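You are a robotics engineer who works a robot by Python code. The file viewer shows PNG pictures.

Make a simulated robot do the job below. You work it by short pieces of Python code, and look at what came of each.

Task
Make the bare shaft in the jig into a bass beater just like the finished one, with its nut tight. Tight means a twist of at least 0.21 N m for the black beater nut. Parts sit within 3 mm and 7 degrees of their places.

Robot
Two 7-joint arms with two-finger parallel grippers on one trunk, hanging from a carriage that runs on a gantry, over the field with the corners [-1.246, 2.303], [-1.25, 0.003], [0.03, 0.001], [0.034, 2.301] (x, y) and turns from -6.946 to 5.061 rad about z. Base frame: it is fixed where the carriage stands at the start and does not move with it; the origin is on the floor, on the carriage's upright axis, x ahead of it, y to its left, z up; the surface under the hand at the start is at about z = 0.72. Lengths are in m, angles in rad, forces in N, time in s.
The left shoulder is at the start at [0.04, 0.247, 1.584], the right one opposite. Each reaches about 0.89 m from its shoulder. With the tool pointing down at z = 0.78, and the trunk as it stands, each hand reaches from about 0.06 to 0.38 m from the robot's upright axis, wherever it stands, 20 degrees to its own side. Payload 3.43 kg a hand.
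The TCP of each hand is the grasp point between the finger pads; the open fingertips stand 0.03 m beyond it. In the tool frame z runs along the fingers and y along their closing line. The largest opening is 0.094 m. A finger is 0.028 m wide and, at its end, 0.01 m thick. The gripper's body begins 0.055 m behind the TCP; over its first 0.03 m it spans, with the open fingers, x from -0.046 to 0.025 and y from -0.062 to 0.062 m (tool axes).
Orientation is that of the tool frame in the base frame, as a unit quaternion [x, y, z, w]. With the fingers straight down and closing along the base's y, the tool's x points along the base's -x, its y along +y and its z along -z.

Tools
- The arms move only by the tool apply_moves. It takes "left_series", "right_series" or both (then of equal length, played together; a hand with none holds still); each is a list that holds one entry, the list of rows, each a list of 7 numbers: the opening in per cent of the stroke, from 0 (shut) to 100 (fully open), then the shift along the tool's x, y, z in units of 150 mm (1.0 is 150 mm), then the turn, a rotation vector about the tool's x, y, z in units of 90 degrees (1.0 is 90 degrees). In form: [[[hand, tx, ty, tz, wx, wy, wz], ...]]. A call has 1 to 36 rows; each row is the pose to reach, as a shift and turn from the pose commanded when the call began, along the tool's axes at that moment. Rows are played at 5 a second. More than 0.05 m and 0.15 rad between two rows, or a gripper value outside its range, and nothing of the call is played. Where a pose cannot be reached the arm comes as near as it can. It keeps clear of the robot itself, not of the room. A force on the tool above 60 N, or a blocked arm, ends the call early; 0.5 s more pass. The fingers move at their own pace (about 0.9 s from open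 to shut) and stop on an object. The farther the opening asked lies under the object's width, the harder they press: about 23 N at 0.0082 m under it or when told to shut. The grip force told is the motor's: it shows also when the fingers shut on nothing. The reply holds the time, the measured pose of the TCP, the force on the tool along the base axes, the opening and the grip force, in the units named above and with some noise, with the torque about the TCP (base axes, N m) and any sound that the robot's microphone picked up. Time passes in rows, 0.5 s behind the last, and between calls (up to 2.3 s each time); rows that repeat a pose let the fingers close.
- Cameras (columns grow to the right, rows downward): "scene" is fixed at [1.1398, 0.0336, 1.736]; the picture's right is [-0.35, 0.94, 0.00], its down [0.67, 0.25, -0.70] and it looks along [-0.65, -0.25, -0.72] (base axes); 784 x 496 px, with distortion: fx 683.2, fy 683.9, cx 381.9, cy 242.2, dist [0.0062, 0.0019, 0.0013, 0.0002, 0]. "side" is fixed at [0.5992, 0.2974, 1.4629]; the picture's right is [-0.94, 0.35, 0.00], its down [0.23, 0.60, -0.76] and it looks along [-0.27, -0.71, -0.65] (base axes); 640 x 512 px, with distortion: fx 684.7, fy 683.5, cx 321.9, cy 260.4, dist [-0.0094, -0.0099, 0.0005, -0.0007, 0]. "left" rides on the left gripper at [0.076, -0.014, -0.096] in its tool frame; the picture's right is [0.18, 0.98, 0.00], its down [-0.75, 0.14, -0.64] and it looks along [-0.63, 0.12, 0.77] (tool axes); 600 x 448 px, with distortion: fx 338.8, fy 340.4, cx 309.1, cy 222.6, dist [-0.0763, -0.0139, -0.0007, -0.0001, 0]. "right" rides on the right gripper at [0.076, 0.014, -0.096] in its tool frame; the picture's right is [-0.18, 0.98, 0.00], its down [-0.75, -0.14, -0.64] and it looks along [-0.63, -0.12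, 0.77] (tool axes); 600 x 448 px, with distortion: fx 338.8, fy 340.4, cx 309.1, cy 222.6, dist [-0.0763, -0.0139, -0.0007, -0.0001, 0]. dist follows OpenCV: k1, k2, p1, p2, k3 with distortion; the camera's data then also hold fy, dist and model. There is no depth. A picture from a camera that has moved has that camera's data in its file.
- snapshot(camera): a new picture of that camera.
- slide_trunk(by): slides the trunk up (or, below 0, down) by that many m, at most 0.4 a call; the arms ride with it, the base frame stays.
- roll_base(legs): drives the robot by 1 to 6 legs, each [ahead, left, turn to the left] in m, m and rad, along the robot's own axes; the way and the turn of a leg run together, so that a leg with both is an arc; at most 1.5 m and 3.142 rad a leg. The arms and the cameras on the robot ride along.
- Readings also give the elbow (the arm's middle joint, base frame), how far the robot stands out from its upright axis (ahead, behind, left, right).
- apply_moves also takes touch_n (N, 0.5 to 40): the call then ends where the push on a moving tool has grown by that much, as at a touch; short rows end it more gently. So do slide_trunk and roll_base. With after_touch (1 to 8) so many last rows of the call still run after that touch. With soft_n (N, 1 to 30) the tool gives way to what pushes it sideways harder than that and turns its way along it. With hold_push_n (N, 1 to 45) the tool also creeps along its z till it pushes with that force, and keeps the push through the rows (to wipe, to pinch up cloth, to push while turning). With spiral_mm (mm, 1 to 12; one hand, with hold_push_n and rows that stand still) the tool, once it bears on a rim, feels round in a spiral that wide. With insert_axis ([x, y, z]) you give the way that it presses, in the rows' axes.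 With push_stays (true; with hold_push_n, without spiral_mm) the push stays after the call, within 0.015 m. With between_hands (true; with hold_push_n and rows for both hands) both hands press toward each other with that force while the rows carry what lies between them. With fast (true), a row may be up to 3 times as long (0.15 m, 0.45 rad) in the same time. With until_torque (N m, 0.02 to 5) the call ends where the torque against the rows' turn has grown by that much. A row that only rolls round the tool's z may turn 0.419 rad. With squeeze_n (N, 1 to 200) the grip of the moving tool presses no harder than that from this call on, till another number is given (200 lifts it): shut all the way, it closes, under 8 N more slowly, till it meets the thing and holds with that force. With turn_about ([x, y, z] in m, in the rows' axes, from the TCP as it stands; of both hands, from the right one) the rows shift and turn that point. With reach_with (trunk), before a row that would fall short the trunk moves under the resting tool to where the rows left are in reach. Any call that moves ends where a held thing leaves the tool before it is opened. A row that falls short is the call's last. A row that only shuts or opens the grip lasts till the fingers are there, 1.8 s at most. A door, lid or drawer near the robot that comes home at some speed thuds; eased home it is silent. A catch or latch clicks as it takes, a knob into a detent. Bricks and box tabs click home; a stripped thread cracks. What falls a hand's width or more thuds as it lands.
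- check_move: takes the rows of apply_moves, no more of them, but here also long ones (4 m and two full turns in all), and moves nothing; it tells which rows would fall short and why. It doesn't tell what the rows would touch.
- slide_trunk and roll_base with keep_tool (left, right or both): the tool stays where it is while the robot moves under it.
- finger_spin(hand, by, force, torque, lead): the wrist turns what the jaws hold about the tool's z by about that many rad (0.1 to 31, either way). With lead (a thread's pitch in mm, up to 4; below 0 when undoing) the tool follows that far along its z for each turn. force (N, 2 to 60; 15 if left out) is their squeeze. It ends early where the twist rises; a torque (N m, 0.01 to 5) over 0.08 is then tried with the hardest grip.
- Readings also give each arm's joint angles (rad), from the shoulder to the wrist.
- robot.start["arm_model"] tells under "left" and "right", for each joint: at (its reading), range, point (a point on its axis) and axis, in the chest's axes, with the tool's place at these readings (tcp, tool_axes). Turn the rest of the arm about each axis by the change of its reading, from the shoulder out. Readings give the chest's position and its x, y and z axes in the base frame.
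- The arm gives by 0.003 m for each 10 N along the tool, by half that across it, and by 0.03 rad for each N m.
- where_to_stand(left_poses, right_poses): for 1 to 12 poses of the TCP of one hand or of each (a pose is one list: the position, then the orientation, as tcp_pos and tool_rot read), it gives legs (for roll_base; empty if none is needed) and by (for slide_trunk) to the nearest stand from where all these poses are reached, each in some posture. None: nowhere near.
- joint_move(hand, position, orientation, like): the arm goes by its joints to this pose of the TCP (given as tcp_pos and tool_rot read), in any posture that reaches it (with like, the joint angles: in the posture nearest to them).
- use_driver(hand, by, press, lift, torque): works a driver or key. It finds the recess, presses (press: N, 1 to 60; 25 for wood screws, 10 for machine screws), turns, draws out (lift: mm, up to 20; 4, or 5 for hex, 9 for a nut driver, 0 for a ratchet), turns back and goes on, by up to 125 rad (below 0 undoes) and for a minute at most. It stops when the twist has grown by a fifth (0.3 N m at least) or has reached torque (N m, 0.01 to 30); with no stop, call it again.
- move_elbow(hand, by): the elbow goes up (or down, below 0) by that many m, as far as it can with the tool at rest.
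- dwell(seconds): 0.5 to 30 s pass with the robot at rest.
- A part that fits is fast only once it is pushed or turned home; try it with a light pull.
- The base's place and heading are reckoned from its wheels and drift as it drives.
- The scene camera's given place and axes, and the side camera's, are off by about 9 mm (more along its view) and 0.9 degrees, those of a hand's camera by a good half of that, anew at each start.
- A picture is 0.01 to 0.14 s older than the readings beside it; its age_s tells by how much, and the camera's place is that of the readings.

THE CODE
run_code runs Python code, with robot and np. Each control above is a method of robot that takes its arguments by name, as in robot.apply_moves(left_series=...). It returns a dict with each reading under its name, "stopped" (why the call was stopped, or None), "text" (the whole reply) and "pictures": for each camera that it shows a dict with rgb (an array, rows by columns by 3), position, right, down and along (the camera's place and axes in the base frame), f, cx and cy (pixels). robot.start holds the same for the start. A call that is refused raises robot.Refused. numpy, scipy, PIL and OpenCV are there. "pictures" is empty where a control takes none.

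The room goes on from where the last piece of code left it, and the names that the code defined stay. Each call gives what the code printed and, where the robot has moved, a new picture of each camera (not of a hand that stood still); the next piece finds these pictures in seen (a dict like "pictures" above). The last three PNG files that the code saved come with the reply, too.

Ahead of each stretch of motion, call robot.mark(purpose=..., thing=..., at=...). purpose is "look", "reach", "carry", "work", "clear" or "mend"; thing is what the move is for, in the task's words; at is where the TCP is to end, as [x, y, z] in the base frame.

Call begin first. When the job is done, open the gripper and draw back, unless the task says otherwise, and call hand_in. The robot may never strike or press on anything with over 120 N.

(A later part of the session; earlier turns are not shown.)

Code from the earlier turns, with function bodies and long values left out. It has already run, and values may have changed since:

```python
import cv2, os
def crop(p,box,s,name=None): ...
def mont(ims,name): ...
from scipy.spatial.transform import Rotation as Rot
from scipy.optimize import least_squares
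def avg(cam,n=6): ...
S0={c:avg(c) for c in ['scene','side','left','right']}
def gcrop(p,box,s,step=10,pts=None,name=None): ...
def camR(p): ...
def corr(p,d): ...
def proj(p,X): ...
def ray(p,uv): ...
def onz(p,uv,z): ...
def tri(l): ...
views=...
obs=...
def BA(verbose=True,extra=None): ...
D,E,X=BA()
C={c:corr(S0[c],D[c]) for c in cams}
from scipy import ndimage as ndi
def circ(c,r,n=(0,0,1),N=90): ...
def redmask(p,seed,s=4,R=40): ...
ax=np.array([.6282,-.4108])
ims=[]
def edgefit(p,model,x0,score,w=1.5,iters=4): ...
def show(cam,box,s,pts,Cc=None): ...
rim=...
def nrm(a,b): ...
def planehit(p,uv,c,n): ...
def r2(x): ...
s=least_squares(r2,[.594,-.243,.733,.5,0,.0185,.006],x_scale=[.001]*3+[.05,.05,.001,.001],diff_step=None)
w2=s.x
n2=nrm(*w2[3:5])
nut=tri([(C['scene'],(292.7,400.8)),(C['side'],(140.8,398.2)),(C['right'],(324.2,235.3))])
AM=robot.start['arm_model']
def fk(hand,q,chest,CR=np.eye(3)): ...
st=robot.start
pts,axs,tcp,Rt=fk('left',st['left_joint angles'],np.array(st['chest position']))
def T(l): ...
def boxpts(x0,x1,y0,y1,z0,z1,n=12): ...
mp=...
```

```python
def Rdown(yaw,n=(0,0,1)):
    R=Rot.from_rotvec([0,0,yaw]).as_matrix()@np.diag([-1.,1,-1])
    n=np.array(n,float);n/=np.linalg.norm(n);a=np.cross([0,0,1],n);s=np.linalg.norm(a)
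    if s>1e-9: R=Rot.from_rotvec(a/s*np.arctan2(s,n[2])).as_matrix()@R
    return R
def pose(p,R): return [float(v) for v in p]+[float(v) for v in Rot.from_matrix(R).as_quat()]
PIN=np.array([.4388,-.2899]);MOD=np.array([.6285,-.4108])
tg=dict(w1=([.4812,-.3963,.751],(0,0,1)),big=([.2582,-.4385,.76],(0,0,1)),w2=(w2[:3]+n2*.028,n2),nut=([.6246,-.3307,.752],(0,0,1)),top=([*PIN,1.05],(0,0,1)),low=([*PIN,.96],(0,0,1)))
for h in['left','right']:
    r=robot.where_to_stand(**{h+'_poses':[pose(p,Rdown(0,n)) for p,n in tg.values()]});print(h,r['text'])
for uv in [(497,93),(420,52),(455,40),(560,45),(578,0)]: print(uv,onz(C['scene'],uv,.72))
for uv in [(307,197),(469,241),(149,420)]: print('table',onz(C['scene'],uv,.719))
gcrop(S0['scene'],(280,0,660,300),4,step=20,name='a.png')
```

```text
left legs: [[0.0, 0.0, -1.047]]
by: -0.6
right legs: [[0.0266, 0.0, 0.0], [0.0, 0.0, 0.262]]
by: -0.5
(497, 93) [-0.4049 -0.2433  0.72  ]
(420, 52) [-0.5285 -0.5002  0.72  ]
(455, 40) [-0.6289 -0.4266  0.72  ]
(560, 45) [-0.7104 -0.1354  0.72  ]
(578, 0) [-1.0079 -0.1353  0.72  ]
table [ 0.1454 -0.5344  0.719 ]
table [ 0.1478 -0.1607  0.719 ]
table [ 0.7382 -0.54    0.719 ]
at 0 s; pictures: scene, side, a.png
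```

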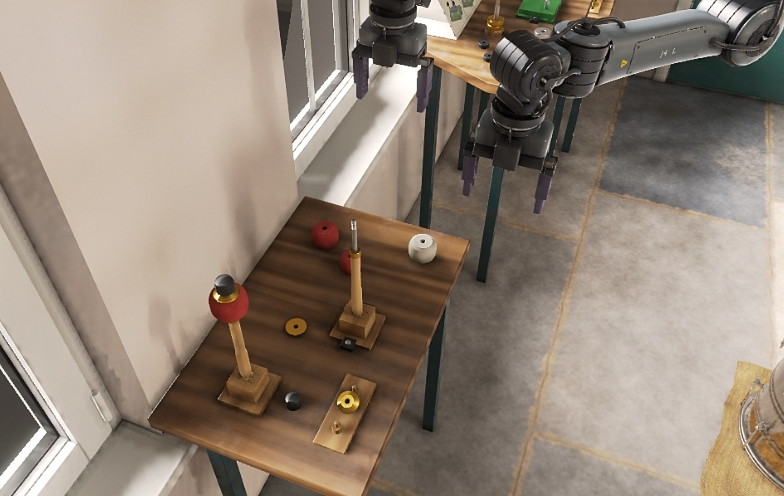

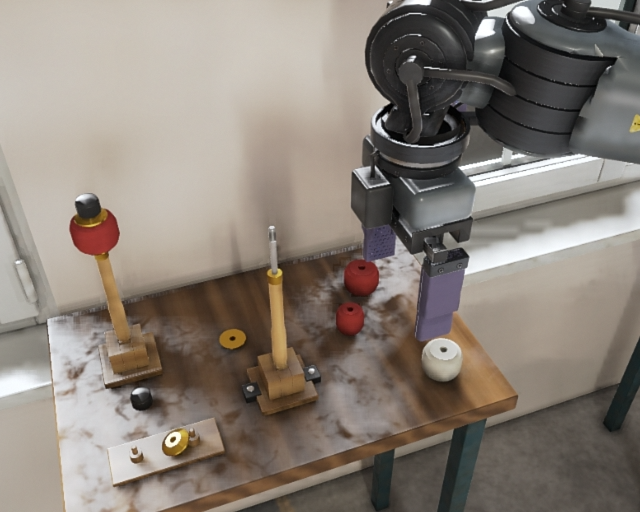

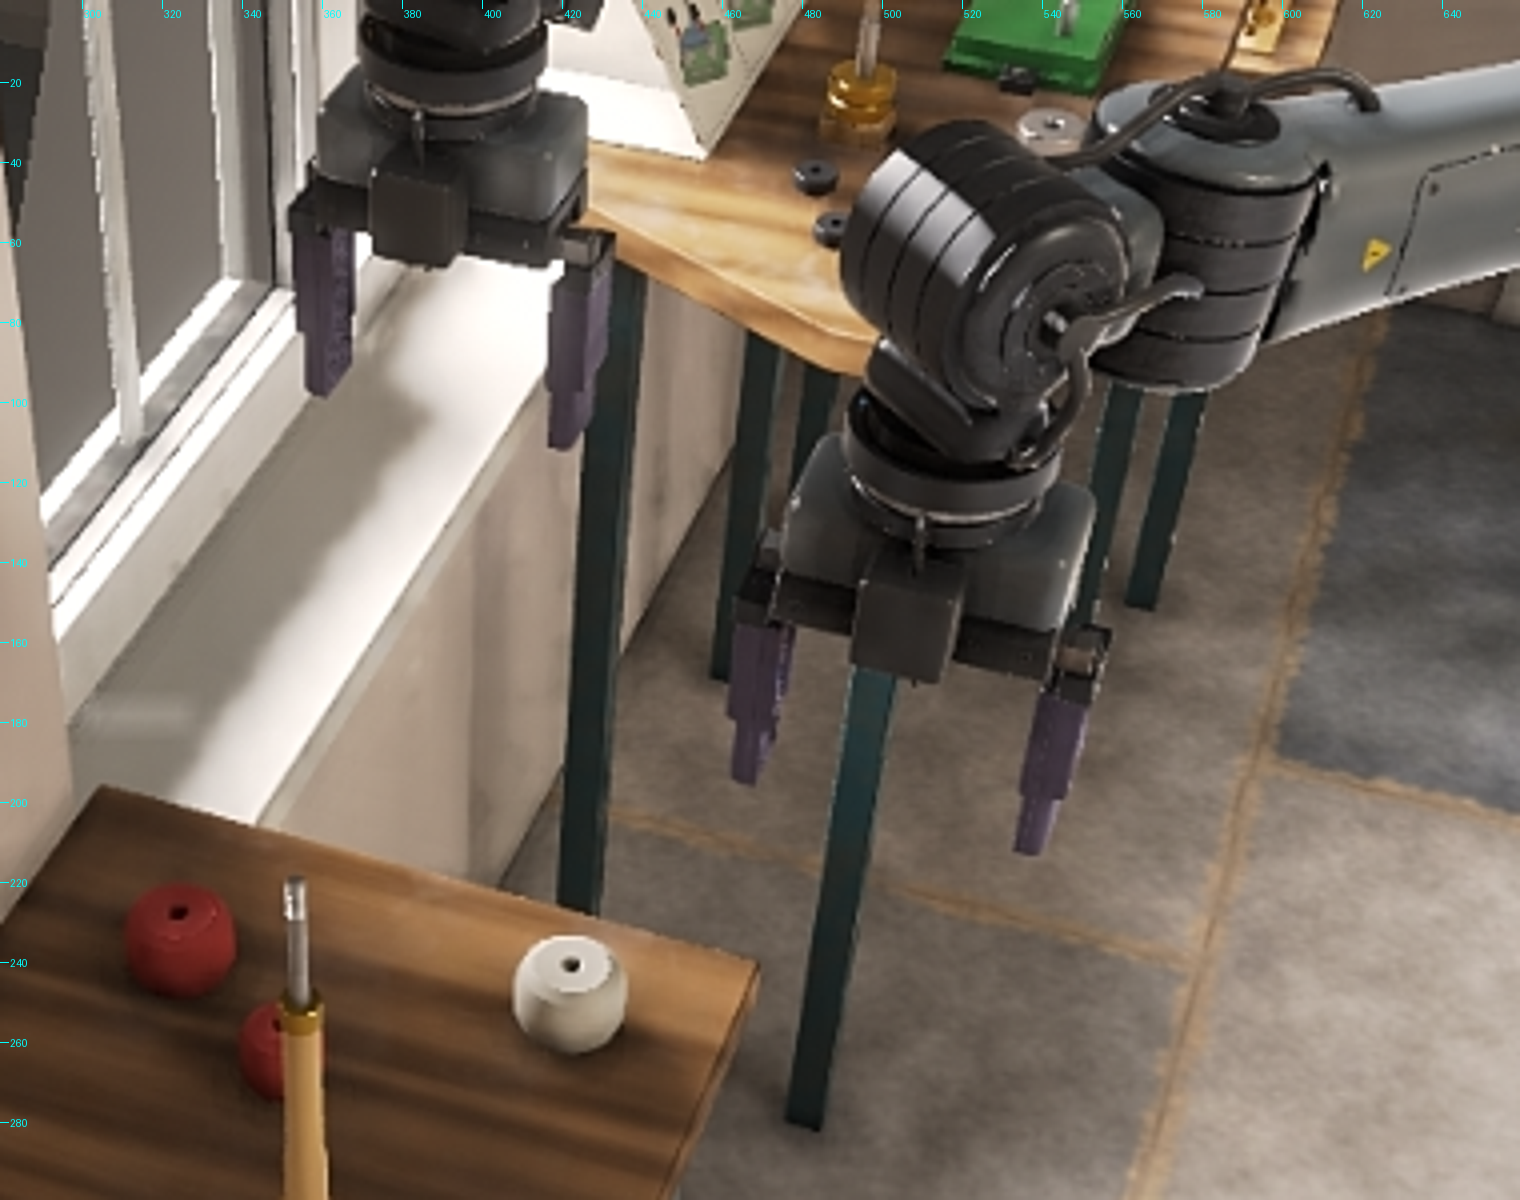

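```python
def Rz(a): return Rot.from_rotvec([0,0,a]).as_matrix()
def ik(hand,p,R,chest,CR,q0,q5=None,it=60):
    q=np.array(q0,float);rg=np.array(AM[hand]['range']);idx=[0,1,2,3,4,5,6] if q5 is None else [0,1,2,3,5,6]
    if q5 is not None:q[4]=q5
    for _ in range(it):
        pts,axs,t,Rt=fk(hand,q,chest,CR)
        e=np.r_[p-t,.3*Rot.from_matrix(R@Rt.T).as_rotvec()]
        if np.linalg.norm(e)<2e-4:break
        J=np.r_[np.cross(axs,t-pts).T,.3*axs.T][:,idx]
        dq=J.T@np.linalg.solve(J@J.T+1e-4*np.eye(6),e);dq*=min(1,.4/abs(dq).max())
        q[idx]+=dq;q[:6]=np.clip(q[:6],rg[:6,0],rg[:6,1])
    return q,np.linalg.norm(e),pts
def segd(a,b,c,d,n=25):
    A=a+np.linspace(0,1,n)[:,None]*(b-a);u=d-c;t=np.clip((A-c)@u/(u@u),0,1)
    return np.linalg.norm(A-(c+t[:,None]*u),axis=1).min()
def clear(pts,built=True):
    caps=[(pts[2],pts[3],.05),(pts[3],pts[4],.042),(pts[4],pts[5],.045),(pts[5],pts[6],.04)]
    ob={'pin':(np.r_[PIN,.73],np.r_[PIN,1.0],.012),'head':(np.r_[PIN,.95],np.r_[PIN,.96],.03),'mod':(np.r_[MOD,.73],np.r_[MOD,.995],.014),'modh':(np.r_[MOD,.95],np.r_[MOD,.96],.03)}
    if not built: ob.pop('head')
    return min((segd(a,b,c,d)-r-r2_,k) for a,b,r in caps for k,(c,d,r2_) in ob.items())
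def evalstand(hand,hd,cz,cx=.03,q5s=(0,)):
    chest=np.array([cx,.002,cz]);CR=Rz(hd);out=[]
    for k,(p,n) in tg.items():
        o=[]
        for q5 in q5s:
            q0=[.4,.1,0,1.3,0,-1.3,0]
            q,e,pts=ik(hand,np.array(p),Rdown(-1.0 if hand=='left' else 0,n),chest,CR,q0,q5)
            c=clear(pts,k in('w2','nut'))
            o.append('--' if e>1e-3 else f"{c[0]*1000:.0f}{c[1][0]}(e{q[3]:.1f},p{q[5]:.1f})")
        out.append(k+':'+'/'.join(o))
    print(hand,round(np.degrees(hd)),cz,' '.join(out))
for hd in(-60,-75,-90,-105):
    for cz in(1.48,1.44,1.40,1.35): evalstand('left',np.radians(hd),cz)
for hd in(30,45,60,75):
    for cz in(1.48,1.44,1.40,1.35): evalstand('right',np.radians(hd),cz)
```

```text
left -60 1.48 w1:-- big:-- w2:-- nut:-- top:133p(e1.8,p-1.9) low:43p(e1.6,p-1.7)
left -60 1.44 w1:-- big:-- w2:-- nut:-- top:-- low:43p(e1.7,p-1.8)
left -60 1.4 w1:-29p(e0.2,p-0.9) big:128p(e0.5,p-1.1) w2:94m(e0.4,p-1.3) nut:-- top:-- low:43p(e1.8,p-1.9)
left -60 1.35 w1:-47p(e0.8,p-1.3) big:125p(e0.9,p-1.3) w2:94m(e0.8,p-1.6) nut:6m(e0.6,p-1.2) top:-- low:--
left -75 1.48 w1:-- big:-- w2:-- nut:-- top:133p(e2.0,p-1.9) low:43p(e1.8,p-1.7)
left -75 1.44 w1:-41p(e0.6,p-1.1) big:123p(e0.7,p-1.1) w2:94m(e0.5,p-1.3) nut:-- top:-- low:43p(e1.9,p-1.8)
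left -75 1.4 w1:-46p(e0.9,p-1.2) big:120p(e1.0,p-1.3) w2:90h(e0.9,p-1.5) nut:6m(e0.7,p-1.2) top:-- low:43p(e2.0,p-1.9)
left -75 1.35 w1:-46p(e1.1,p-1.4) big:120p(e1.2,p-1.4) w2:81h(e1.1,p-1.7) nut:6m(e1.0,p-1.4) top:-- low:--
left -90 1.48 w1:-30p(e0.7,p-1.0) big:125p(e0.8,p-1.1) w2:94m(e0.4,p-1.2) nut:-- top:133p(e2.2,p-1.9) low:43p(e1.9,p-1.7)
left -90 1.44 w1:-38p(e1.0,p-1.2) big:121p(e1.1,p-1.2) w2:82h(e0.8,p-1.4) nut:6m(e0.7,p-1.1) top:-- low:43p(e2.1,p-1.8)
left -90 1.4 w1:-37p(e1.2,p-1.3) big:120p(e1.3,p-1.3) w2:69h(e1.0,p-1.6) nut:6m(e1.0,p-1.3) top:-- low:43p(e2.1,p-1.9)
left -90 1.35 w1:-38p(e1.4,p-1.5) big:120p(e1.4,p-1.5) w2:60h(e1.3,p-1.7) nut:6m(e1.2,p-1.4) top:-- low:--
left -105 1.48 w1:-22p(e0.9,p-1.1) big:129p(e1.1,p-1.1) w2:88p(e0.5,p-1.2) nut:6m(e0.5,p-0.9) top:133p(e2.3,p-1.9) low:43p(e2.0,p-1.6)
left -105 1.44 w1:-23p(e1.1,p-1.2) big:127p(e1.3,p-1.2) w2:63h(e0.9,p-1.4) nut:6m(e0.9,p-1.1) top:-- low:43p(e2.1,p-1.8)
left -105 1.4 w1:-24p(e1.3,p-1.3) big:127p(e1.5,p-1.3) w2:47h(e1.1,p-1.6) nut:6m(e1.1,p-1.3) top:-- low:43p(e2.2,p-1.9)
left -105 1.35 w1:-24p(e1.5,p-1.5) big:127p(e1.6,p-1.5) w2:36h(e1.3,p-1.7) nut:-6h(e1.3,p-1.4) top:-- low:--
right 30 1.48 w1:9p(e1.0,p-1.1) big:159p(e1.3,p-1.1) w2:-- nut:-- top:133p(e2.2,p-1.9) low:43p(e2.0,p-1.6)
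right 30 1.44 w1:9p(e1.2,p-1.2) big:158p(e1.5,p-1.2) w2:54p(e0.5,p-1.3) nut:-2p(e0.7,p-1.1) top:-- low:43p(e2.1,p-1.8)
right 30 1.4 w1:9p(e1.4,p-1.3) big:158p(e1.7,p-1.3) w2:23p(e0.8,p-1.5) nut:-30p(e1.0,p-1.3) top:-- low:43p(e2.2,p-1.9)
right 30 1.35 w1:8p(e1.6,p-1.5) big:158p(e1.8,p-1.5) w2:4h(e1.1,p-1.7) nut:-43h(e1.2,p-1.4) top:-- low:--
right 45 1.48 w1:-9p(e1.0,p-1.1) big:140p(e1.2,p-1.1) w2:89p(e0.3,p-1.2) nut:6m(e0.5,p-0.9) top:133p(e2.3,p-1.9) low:--
right 45 1.44 w1:-9p(e1.2,p-1.2) big:139p(e1.4,p-1.2) w2:51p(e0.8,p-1.4) nut:3p(e0.9,p-1.1) top:-- low:--
right 45 1.4 w1:-9p(e1.4,p-1.3) big:139p(e1.6,p-1.3) w2:34h(e1.0,p-1.6) nut:-10p(e1.1,p-1.3) top:-- low:43p(e2.3,p-1.9)
right 45 1.35 w1:-9p(e1.6,p-1.5) big:139p(e1.7,p-1.5) w2:19h(e1.2,p-1.7) nut:-25h(e1.3,p-1.4) top:-- low:--
right 60 1.48 w1:-25p(e0.9,p-1.0) big:174p(e1.1,p0.1) w2:91p(e0.5,p-1.2) nut:6m(e0.5,p-0.9) top:133p(e2.2,p-1.9) low:43p(e2.0,p-1.6)
right 60 1.44 w1:-27p(e1.1,p-1.2) big:-- w2:67h(e0.9,p-1.4) nut:6m(e0.9,p-1.1) top:-- low:43p(e2.1,p-1.8)
right 60 1.4 w1:-27p(e1.3,p-1.3) big:-- w2:52h(e1.1,p-1.6) nut:6m(e1.1,p-1.3) top:-- low:43p(e2.2,p-1.9)
right 60 1.35 w1:-27p(e1.5,p-1.5) big:-- w2:42h(e1.3,p-1.7) nut:0h(e1.3,p-1.4) top:-- low:--
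right 75 1.48 w1:-28p(e0.6,p-1.0) big:163p(e0.8,p0.3) w2:94m(e0.2,p-1.1) nut:-- top:133p(e2.1,p-1.9) low:43p(e1.9,p-1.7)
right 75 1.44 w1:-40p(e0.9,p-1.1) big:-- w2:86h(e0.8,p-1.4) nut:6m(e0.7,p-1.1) top:-- low:43p(e2.0,p-1.8)
right 75 1.4 w1:-39p(e1.1,p-1.3) big:-- w2:74h(e1.0,p-1.6) nut:6m(e0.9,p-1.2) top:-- low:43p(e2.1,p-1.9)
right 75 1.35 w1:-40p(e1.3,p-1.4) big:-- w2:65h(e1.2,p-1.7) nut:6m(e1.2,p-1.4) top:-- low:--
at 0 s; pictures: none, as the robot has not moved
```

```python
tg['top']=([*PIN,1.04],(0,0,1))
for cz in(1.48,1.46,1.44,1.42,1.40): evalstand('right',0,cz,cx=0.0005,q5s=(-.4,0,.4))
tg['w2']=([.595,-.243,.756],(0,0,1))
for hd in(45,55,65):
  for cz in(1.46,1.44,1.42): evalstand('right',np.radians(hd),cz,cx=0.028,q5s=(-.4,0,.4))
for q5 in(-.4,0,.4):
    q,e,pts=ik('right',np.array(tg['w1'][0]),Rdown(0),np.array([0,.002,1.43]),np.eye(3),[.4,.1,0,1.3,0,-1.3,0],q5);print(q5,q,pts[3:5])
```

```text
right 0 1.48 w1:--/--/-- big:177p(e1.2,p-1.0)/177p(e1.2,p-1.1)/156p(e1.2,p-1.0) w2:--/--/-- nut:--/--/-- top:123p(e1.8,p-1.9)/123p(e1.8,p-1.9)/123p(e1.8,p-1.9) low:43p(e1.6,p-1.7)/43p(e1.7,p-1.7)/43p(e1.6,p-1.7)
right 0 1.46 w1:56p(e0.2,p-0.7)/31p(e0.4,p-0.9)/9p(e0.2,p-0.7) big:177p(e1.3,p-1.1)/177p(e1.3,p-1.2)/159p(e1.3,p-1.1) w2:--/--/-- nut:--/--/-- top:123p(e1.9,p-2.0)/123p(e1.9,p-2.0)/123p(e1.9,p-2.0) low:43p(e1.7,p-1.7)/43p(e1.7,p-1.7)/43p(e1.7,p-1.7)
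right 0 1.44 w1:55p(e0.6,p-1.0)/30p(e0.7,p-1.1)/1p(e0.6,p-1.0) big:177p(e1.4,p-1.2)/177p(e1.4,p-1.2)/162p(e1.4,p-1.2) w2:--/--/-- nut:--/--/-- top:--/123p(e1.9,p-2.0)/-- low:43p(e1.7,p-1.8)/43p(e1.8,p-1.8)/43p(e1.7,p-1.8)
right 0 1.42 w1:54p(e0.8,p-1.1)/30p(e0.8,p-1.2)/-1p(e0.8,p-1.1) big:177p(e1.5,p-1.3)/177p(e1.5,p-1.3)/165p(e1.5,p-1.3) w2:--/--/-- nut:--/--/-- top:--/--/-- low:43p(e1.8,p-1.9)/43p(e1.8,p-1.8)/43p(e1.8,p-1.9)
right 0 1.4 w1:54p(e0.9,p-1.2)/30p(e0.9,p-1.2)/-1p(e0.9,p-1.2) big:177p(e1.6,p-1.3)/177p(e1.6,p-1.3)/168p(e1.6,p-1.3) w2:--/--/-- nut:--/--/-- top:--/--/-- low:43p(e1.8,p-1.9)/43p(e1.8,p-1.9)/43p(e1.8,p-1.9)
right 45 1.46 w1:30p(e1.1,p-1.1)/-9p(e1.1,p-1.1)/-45p(e1.1,p-1.1) big:177p(e1.3,p-0.2)/140p(e1.3,p-1.2)/98p(e1.3,p-1.1) w2:1p(e1.0,p-1.1)/28h(e1.0,p-1.1)/66h(e1.0,p-1.1) nut:5m(e0.7,p-1.0)/6m(e0.7,p-1.0)/6m(e0.7,p-1.0) top:123p(e2.3,p-1.9)/123p(e2.3,p-1.9)/123p(e2.3,p-1.9) low:--/--/43p(e2.1,p-1.7)
right 45 1.44 w1:28p(e1.2,p-1.2)/-9p(e1.2,p-1.2)/-46p(e1.2,p-1.2) big:176p(e1.4,p-1.2)/140p(e1.4,p-1.2)/100p(e1.4,p-1.2) w2:-2p(e1.1,p-1.2)/24h(e1.1,p-1.2)/60h(e1.1,p-1.2) nut:-5p(e0.8,p-1.1)/3p(e0.9,p-1.1)/6m(e0.8,p-1.1) top:123p(e2.3,p-2.0)/123p(e2.3,p-2.0)/123p(e2.3,p-2.0) low:--/--/43p(e2.2,p-1.8)
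right 45 1.42 w1:26p(e1.3,p-1.2)/-9p(e1.3,p-1.3)/-43p(e1.3,p-1.2) big:175p(e1.5,p-1.3)/140p(e1.5,p-1.3)/104p(e1.5,p-1.3) w2:-7h(e1.2,p-1.2)/21h(e1.2,p-1.3)/55h(e1.2,p-1.2) nut:-21p(e0.9,p-1.2)/-5p(e1.0,p-1.2)/6m(e0.9,p-1.2) top:--/--/-- low:43p(e2.2,p-1.8)/43p(e2.2,p-1.8)/43p(e2.2,p-1.8)
right 55 1.46 w1:17p(e1.0,p-1.1)/-21p(e1.1,p-1.1)/-42p(e1.0,p-1.1) big:177p(e1.2,p-0.1)/130p(e1.2,p-1.2)/-- w2:12h(e1.0,p-1.1)/39h(e1.1,p-1.1)/77h(e1.0,p-1.1) nut:6m(e0.7,p-1.0)/6m(e0.7,p-1.1)/6m(e0.7,p-1.0) top:123p(e2.3,p-1.9)/123p(e2.3,p-1.9)/123p(e2.3,p-1.9) low:43p(e2.1,p-1.7)/43p(e2.1,p-1.7)/43p(e2.1,p-1.7)
right 55 1.44 w1:15p(e1.1,p-1.2)/-21p(e1.2,p-1.2)/-47p(e1.1,p-1.2) big:--/129p(e1.3,p-1.2)/-- w2:7h(e1.2,p-1.2)/36h(e1.2,p-1.2)/72h(e1.2,p-1.2) nut:-2p(e0.8,p-1.1)/6m(e0.9,p-1.1)/6m(e0.8,p-1.1) top:123p(e2.3,p-2.0)/123p(e2.3,p-2.0)/123p(e2.3,p-2.0) low:43p(e2.1,p-1.8)/43p(e2.1,p-1.8)/43p(e2.1,p-1.8)
right 55 1.42 w1:13p(e1.2,p-1.2)/-21p(e1.2,p-1.3)/-52p(e1.2,p-1.2) big:--/129p(e1.4,p-1.3)/-- w2:4h(e1.2,p-1.2)/34h(e1.3,p-1.3)/68h(e1.2,p-1.2) nut:-15p(e1.0,p-1.2)/6m(e1.0,p-1.2)/6m(e1.0,p-1.2) top:--/--/-- low:43p(e2.2,p-1.8)/43p(e2.2,p-1.8)/43p(e2.2,p-1.8)
right 65 1.46 w1:7p(e0.9,p-1.0)/-32p(e0.9,p-1.1)/-34p(e0.9,p-1.0) big:176p(e1.1,p0.0)/--/171p(e1.1,p0.0) w2:20h(e1.0,p-1.1)/50h(e1.1,p-1.1)/83h(e1.0,p-1.1) nut:6m(e0.6,p-0.9)/6m(e0.7,p-1.0)/6m(e0.6,p-0.9) top:123p(e2.2,p-2.0)/123p(e2.2,p-1.9)/123p(e2.2,p-2.0) low:43p(e2.0,p-1.7)/43p(e2.0,p-1.7)/43p(e2.0,p-1.7)
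right 65 1.44 w1:4p(e1.0,p-1.1)/-32p(e1.1,p-1.2)/-40p(e1.0,p-1.1) big:--/--/171p(e1.2,p0.0) w2:17h(e1.1,p-1.2)/48h(e1.2,p-1.2)/81h(e1.1,p-1.2) nut:6m(e0.8,p-1.1)/6m(e0.8,p-1.1)/6m(e0.8,p-1.1) top:--/123p(e2.3,p-2.0)/-- low:43p(e2.1,p-1.8)/43p(e2.1,p-1.8)/43p(e2.1,p-1.8)
right 65 1.42 w1:2p(e1.1,p-1.2)/-31p(e1.2,p-1.2)/-41p(e1.1,p-1.2) big:--/--/-- w2:15h(e1.2,p-1.2)/46h(e1.3,p-1.3)/80h(e1.2,p-1.2) nut:-2p(e0.9,p-1.2)/6m(e0.9,p-1.2)/6m(e0.9,p-1.2) top:--/--/-- low:43p(e2.1,p-1.8)/43p(e2.1,p-1.8)/43p(e2.1,p-1.8)
-0.4 [ 0.3758  0.2529  0.1019  0.6762 -0.4    -1.049   0.1604] [[ 0.189  -0.332   1.1371]
 [ 0.4142 -0.4072  0.98  ]]
0 [ 0.3648  0.1225  0.3094  0.7326  0.     -1.1166 -0.3322] [[ 0.1874 -0.295   1.1276]
 [ 0.4147 -0.3734  0.9753]]
0.4 [ 0.4491  0.0222  0.5087  0.676   0.4    -1.0488 -0.8249] [[ 0.2115 -0.2669  1.1371]
 [ 0.4352 -0.3465  0.98  ]]
at 0 s; pictures: none, as the robot has not moved
```

```python
from scipy.interpolate import CubicSpline, PchipInterpolator
from scipy.spatial.transform import Slerp
H='right'
last=robot.start
def cur(r=None):
    r=r or last
    return np.array(r[H+'_tcp_pos']),Rot.from_quat(r[H+'_tool_rot']).as_matrix()
def rep(r):
    global last; last=r
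    print('stopped:',r.get('stopped'))
    print('\n'.join(l for l in r['text'].split('\n') if not l.startswith('left_') and not l.startswith('chest axes') and not l.startswith('stands') and not l.startswith('trunk travel')))
    return r
def row(p0,R0,p,R,w):
    return [float(np.clip(w/.094*100,0,100))]+list(map(float,R0.T@(np.array(p)-p0)/.15))+list(map(float,Rot.from_matrix(R0.T@R).as_rotvec()/(np.pi/2)))
def path(way,R1,w0,w1=None,step=.036,rstep=.11,base=None,rot_span=(0,1),w_span=(0,.7),hold=0,nmin=2):
    """smooth path through way points; turn and opening change on the way"""
    p0,R0=base or cur();W=np.vstack([p0,way]);d=np.r_[0,np.cumsum(np.linalg.norm(np.diff(W,axis=0),axis=1)+1e-9)]
    f=PchipInterpolator(d/d[-1],W);rv=Rot.from_matrix(R0.T@R1).as_rotvec()
    N=max(nmin,int(np.ceil(max(d[-1]/step,np.linalg.norm(rv)/rstep/(rot_span[1]-rot_span[0]))*1.25)))
    v=np.minimum(1,np.minimum(np.arange(N)+.7,np.arange(N)[::-1]+.5)/max(1,N*.25));s=np.cumsum(v)/v.sum()
    w1=w0 if w1 is None else w1;rows=[];ps=[]
    for t in s:
        a=np.clip((t-rot_span[0])/(rot_span[1]-rot_span[0]),0,1);b=np.clip((t-w_span[0])/(w_span[1]-w_span[0]),0,1)
        R=R0@Rot.from_rotvec(rv*a).as_matrix();rows.append(row(p0,R0,f(t),R,w0+(w1-w0)*b));ps.append((f(t),R))
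    rows+= [rows[-1]]*hold
    return rows,ps
def go(rows,**k): return rep(robot.apply_moves(**{H+'_series':[rows]},**k))
def chk(rows): print(robot.check_move(**{H+'_series':[rows]})['text'])
robot.mark(purpose='reach',thing='lower washer',at=[.4812,-.3963,.751])
r=rep(robot.slide_trunk(by=-.15))
YAW=np.radians(40)
rows,ps=path([[.36,-.385,.935],[.455,-.40,.86],[.4812,-.3963,.80]],Rdown(YAW),.094,.054)
print(len(rows));chk(rows)
rows2,_=path([[.36,-.385,.935],[.455,-.40,.86],[.4812,-.3963,.80],[.4812,-.3963,.745]],Rdown(YAW),.094,.054);chk(rows2)
```

```text
stopped: None
time_s: 2.4
right_tcp_pos: [0.2567, -0.2961, 0.9816]
right_tool_rot: [-0.001, 1.0, 0.0, 0.001]
right_force: [-0.5, 0.0, -0.9]
right_torque: [0.01, 0.0, 0.01]
right_gripper_width: 0.094
right_finger_force: 0.1
right_joint angles: [-0.504, -0.063, 0.161, 2.293, 0.103, -1.789, -0.272]
right_elbow: [-0.0927, -0.2275, 1.1251]
robot x, y, heading: [0.0009, 0.0025, 0.0]
chest position: [-0.0003, 0.0009, 1.4363]
12
right hand would fall short: row 1, 2, 3, 4, 5, 6, 7 (row 1: the arm would meet the robot's body; short by 0.009 m and 0.017 rad; another posture of the arm reaches the last pose; with reach_with the robot looks for a place from which the rows are in reach)
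right hand would fall short: row 1, 2, 3, 4, 5, 6, 7 (row 1: the arm would meet the robot's body; short by 0.008 m and 0.017 rad; another posture of the arm reaches the last pose; with reach_with the robot looks for a place from which the rows are in reach)
at 2 s; pictures: scene, right, left, side
```

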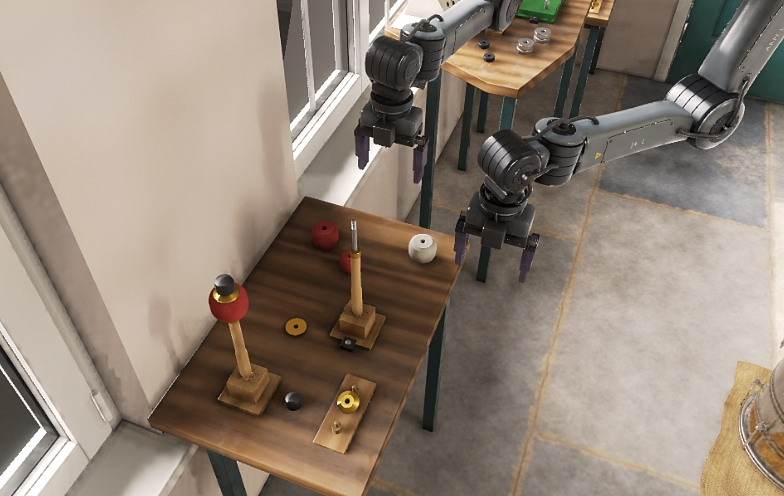

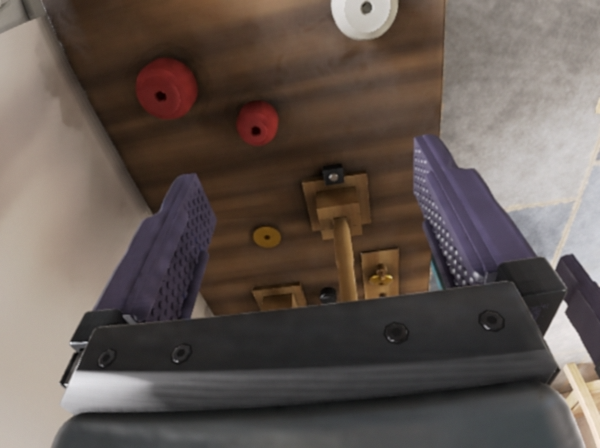

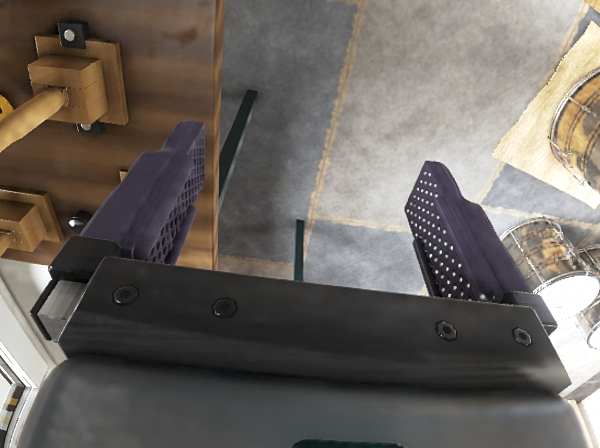

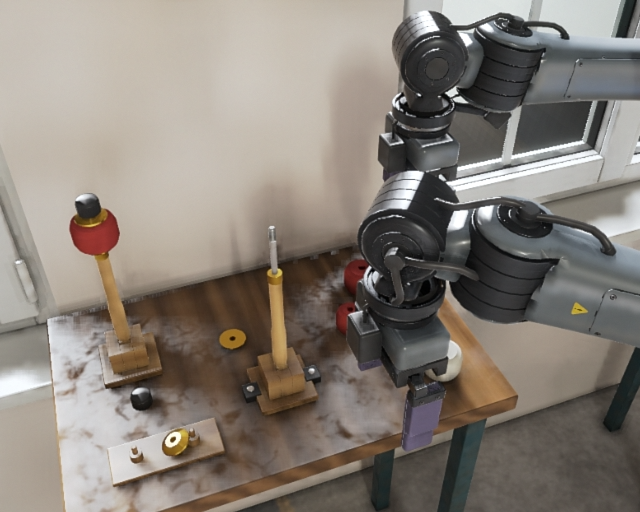

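```python
S1={c:avg(c,4) for c in ['right','left','scene','side']}
for way,yaw,rs in [([[.36,-.385,.935],[.455,-.40,.86],[.4812,-.3963,.80]],0,(0,1)),([[.32,-.31,.95],[.39,-.39,.90],[.46,-.40,.85],[.4812,-.3963,.80]],40,(0,1)),([[.32,-.31,.95],[.39,-.39,.90],[.46,-.40,.85],[.4812,-.3963,.80]],40,(.4,1)),([[.32,-.31,.95],[.39,-.39,.90],[.46,-.40,.85],[.4812,-.3963,.80]],0,(0,1)),([[.36,-.385,.935],[.455,-.40,.86],[.4812,-.3963,.80]],-30,(0,1)),([[.33,-.296,.98]],0,(0,1)),([[.257,-.296,.93]],0,(0,1)),([[.257,-.36,.98]],0,(0,1))]:
    rows,ps=path(way,Rdown(np.radians(yaw)),.094,.054,rot_span=rs);print(way,yaw,rs,len(rows));chk(rows)
print(robot.check_move(right_series=[rows]).keys())
gcrop(S1['right'],(130,0,410,320),4.5,name='a.png')
```

```text
[[0.36, -0.385, 0.935], [0.455, -0.4, 0.86], [0.4812, -0.3963, 0.8]] 0 (0, 1) 12
right hand would fall short: row 1, 2, 3, 4, 5, 6 (row 1: the arm would meet the robot's body; short by 0.009 m and 0.0 rad; another posture of the arm reaches the last pose; with reach_with the robot looks for a place from which the rows are in reach)
[[0.32, -0.31, 0.95], [0.39, -0.39, 0.9], [0.46, -0.4, 0.85], [0.4812, -0.3963, 0.8]] 40 (0, 1) 12
every row is in reach
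[[0.32, -0.31, 0.95], [0.39, -0.39, 0.9], [0.46, -0.4, 0.85], [0.4812, -0.3963, 0.8]] 40 (0.4, 1) 14
every row is in reach
[[0.32, -0.31, 0.95], [0.39, -0.39, 0.9], [0.46, -0.4, 0.85], [0.4812, -0.3963, 0.8]] 0 (0, 1) 12
every row is in reach
[[0.36, -0.385, 0.935], [0.455, -0.4, 0.86], [0.4812, -0.3963, 0.8]] -30 (0, 1) 12
right hand would fall short: row 1, 2, 3, 4, 5 (row 1: the arm would meet the robot's body; short by 0.009 m and 0.017 rad; another posture of the arm reaches the last pose; with reach_with the robot looks for a place from which the rows are in reach)
[[0.33, -0.296, 0.98]] 0 (0, 1) 3
right hand would fall short: row 1, 2, 3 (row 1: the arm would meet the robot's body; short by 0.023 m and 0.0 rad; another posture of the arm reaches the last pose; with reach_with the robot looks for a place from which the rows are in reach)
[[0.257, -0.296, 0.93]] 0 (0, 1) 2
every row is in reach
[[0.257, -0.36, 0.98]] 0 (0, 1) 3
right hand would fall short: row 1, 2, 3 (row 1: the arm would meet the robot's body; short by 0.02 m and 0.0 rad; another posture of the arm reaches the last pose; with reach_with the robot looks for a place from which the rows are in reach)
dict_keys(['stopped', 'text', 'right hand would fall short', 'pictures'])
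at 2 s; pictures: scene, side, a.png
```

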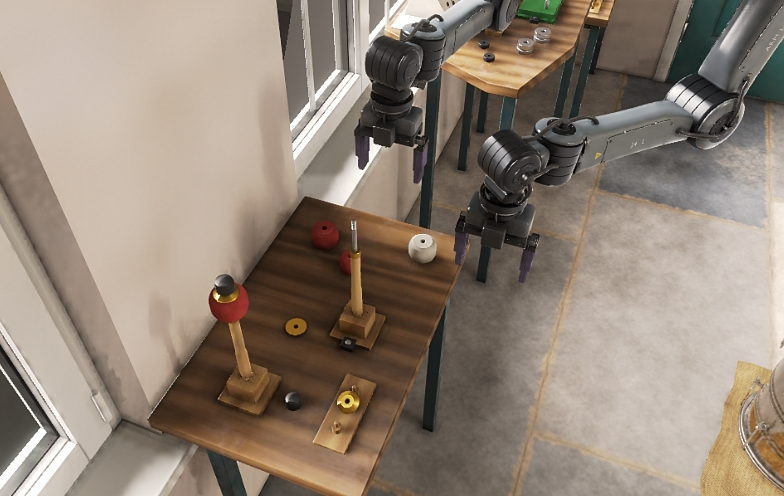

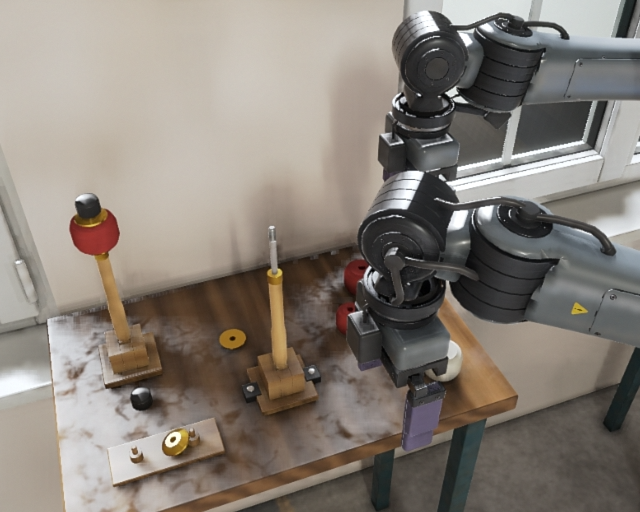

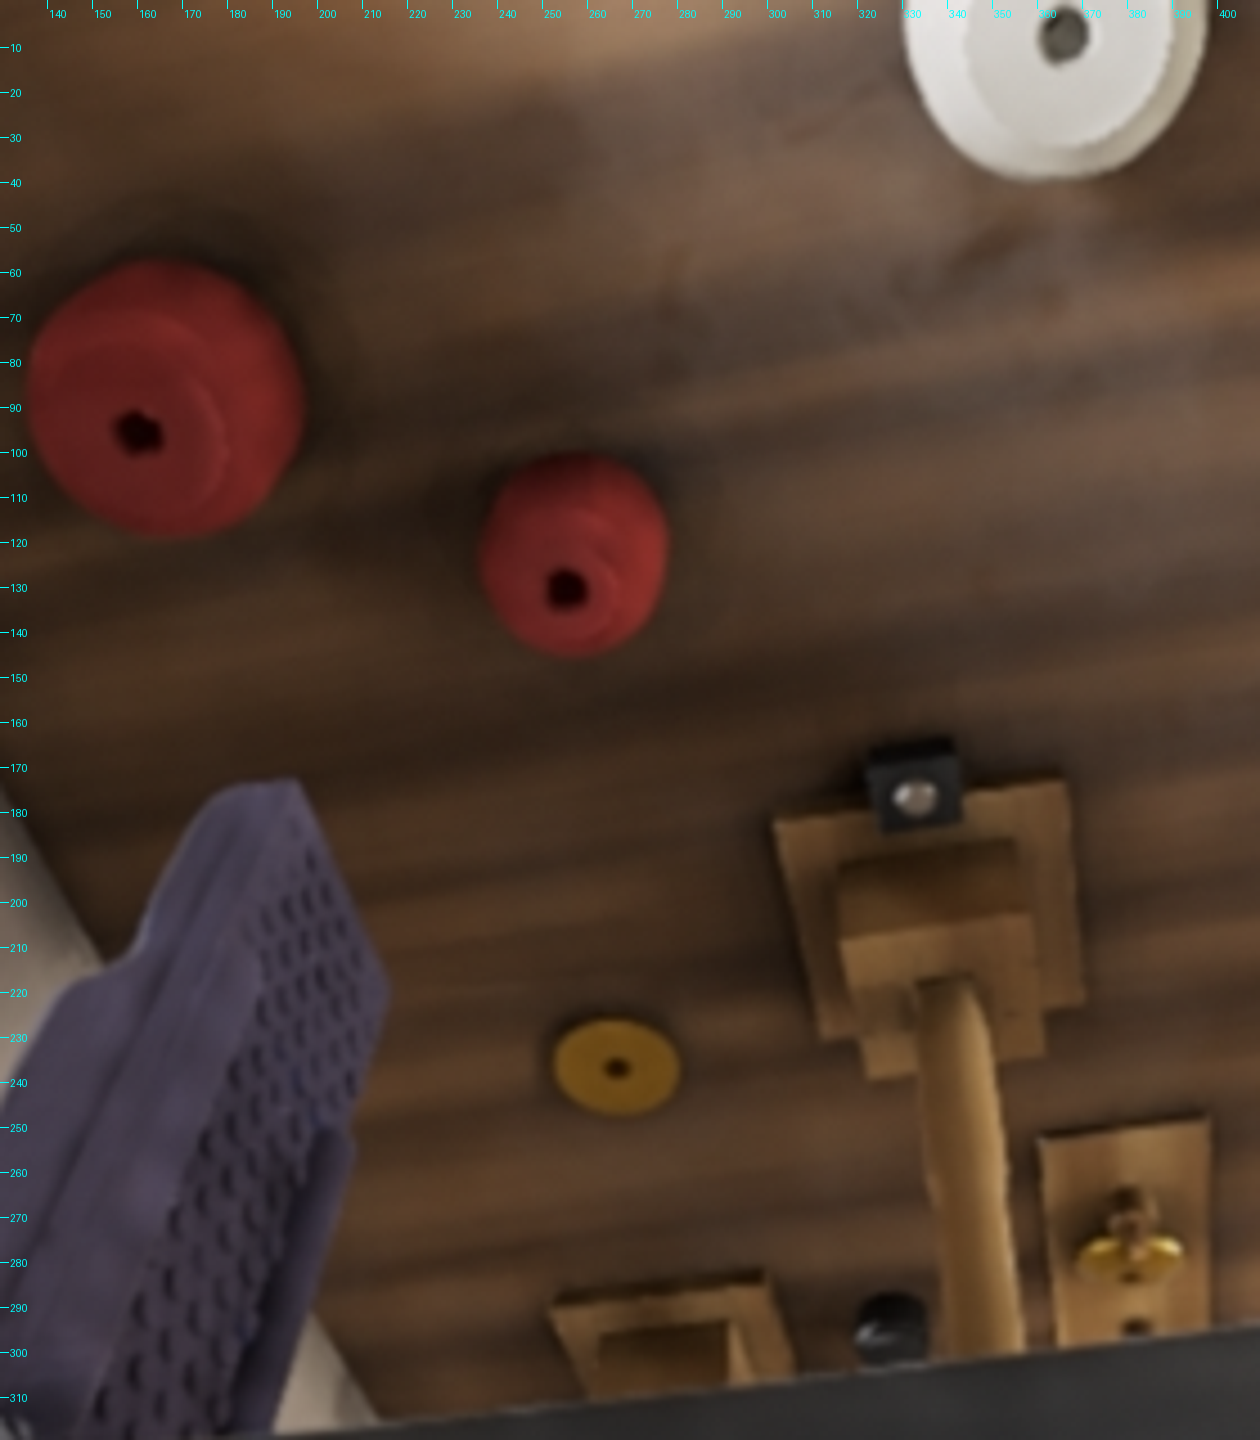

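```python
views['right1']=('right',S1['right'])
f=lambda X_,Y_:(X_/4.5+129.5,Y_/4.5-.5)
obs['right1']=dict(big=f(139,432),small=f(567,589),white=f(1064,35),scM=f(916,797),w1=f(617,1068),jMM=f(774,822),jMP=f(1067,780),jPP=f(1086,1002),jPM=f(820,1040),bMM=f(840,940),bMP=f(1031,913),bPP=f(1046,1053),bPM=f(868,1080),oMM=f(1039,1139),oMP=f(1211,1119),mMM=f(550,1308),mMP=f(767,1284))
rows,ps=path([[.32,-.31,.95],[.385,-.385,.905],[.445,-.40,.865],[.472,-.398,.825]],Rdown(YAW),.094,.054)
c=robot.check_move(right_series=[rows]);print(c['text'])
if 'every row' in c['text']:
    r=go(rows)
    pts,axs,t,Rt=fk(H,r[H+'_joint angles'],np.array(r['chest position']));print(pts,t,clear(pts,False))
```

```text
every row is in reach
stopped: None
time_s: 5.3
right_tcp_pos: [0.4709, -0.3993, 0.8231]
right_tool_rot: [-0.34, 0.94, -0.002, 0.0]
right_force: [0.0, 0.1, -1.3]
right_torque: [0.01, 0.01, 0.02]
right_gripper_width: 0.0542
right_finger_force: 0.1
right_joint angles: [0.209, 0.106, 0.323, 1.143, -0.154, -1.372, -0.883]
right_elbow: [0.14, -0.2922, 1.1133]
right joints allow a turn about the tool's z of: [6.283, -4.538]
robot x, y, heading: [0.0009, 0.0025, 0.0]
chest position: [-0.0003, 0.0009, 1.4363]
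[[ 0.0397 -0.1723  1.4363]
 [ 0.0397 -0.2453  1.4363]
 [ 0.0607 -0.256   1.3374]
 [ 0.1384 -0.2909  1.114 ]
 [ 0.3935 -0.3836  1.0282]
 [ 0.4689 -0.3978  1.0128]
 [ 0.4689 -0.3979  0.9578]] [ 0.4688 -0.3982  0.8228] (np.float64(0.04590056693465307), 'pin')
at 5 s; pictures: scene, right, side
```

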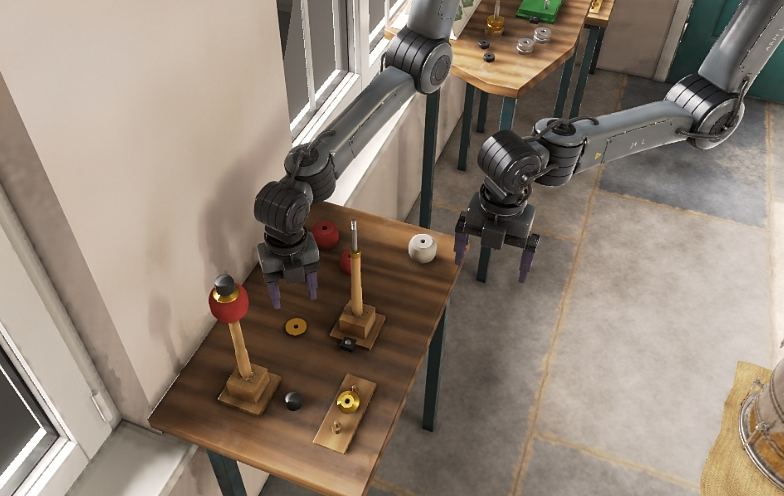

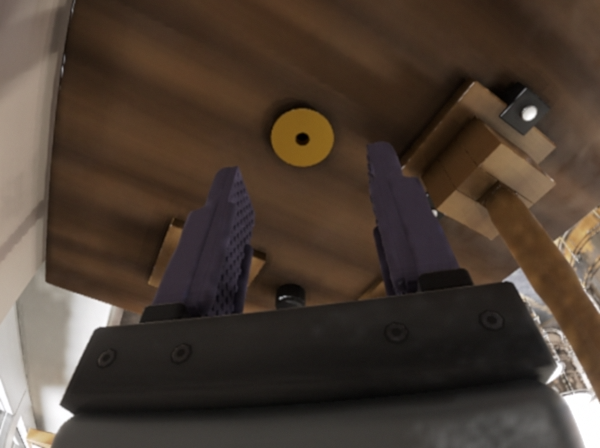

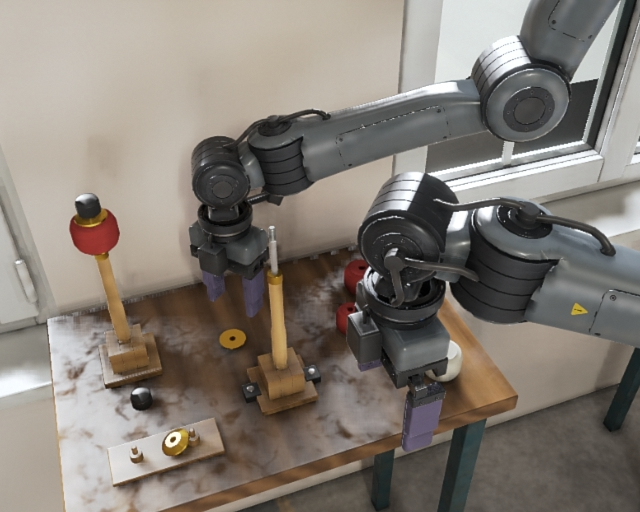

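```python
S2={c:avg(c,4) for c in ['right','scene','side']}
gcrop(S2['right'],(200,60,580,280),4,name='a.png')
p,R=cur()
def fingerpts(p,R,w): return np.array(boxpts(-.014,.014,w/2,w/2+.01,.01,.03,4)+boxpts(-.014,.014,-w/2,-w/2-.01,.01,.03,4))@R.T+p
D,E,X=BA(False)
C2={c:corr(S2[c],D[c]) for c in S2}
fp=fingerpts(p,R,last[H+'_gripper_width'])
mont([show(C2['scene'],(260,270,330,320),10,fp),show(C2['side'],(195,265,280,325),9,fp)],'b.png')
show(C2['right'],(190,90,430,260),5,np.vstack([fp,circ(X['w1'],.0192,N=40),circ(X['w1'],.0043,N=16)])).save('c.png')
```

```text
at 5 s; pictures: a.png, b.png, c.png
```

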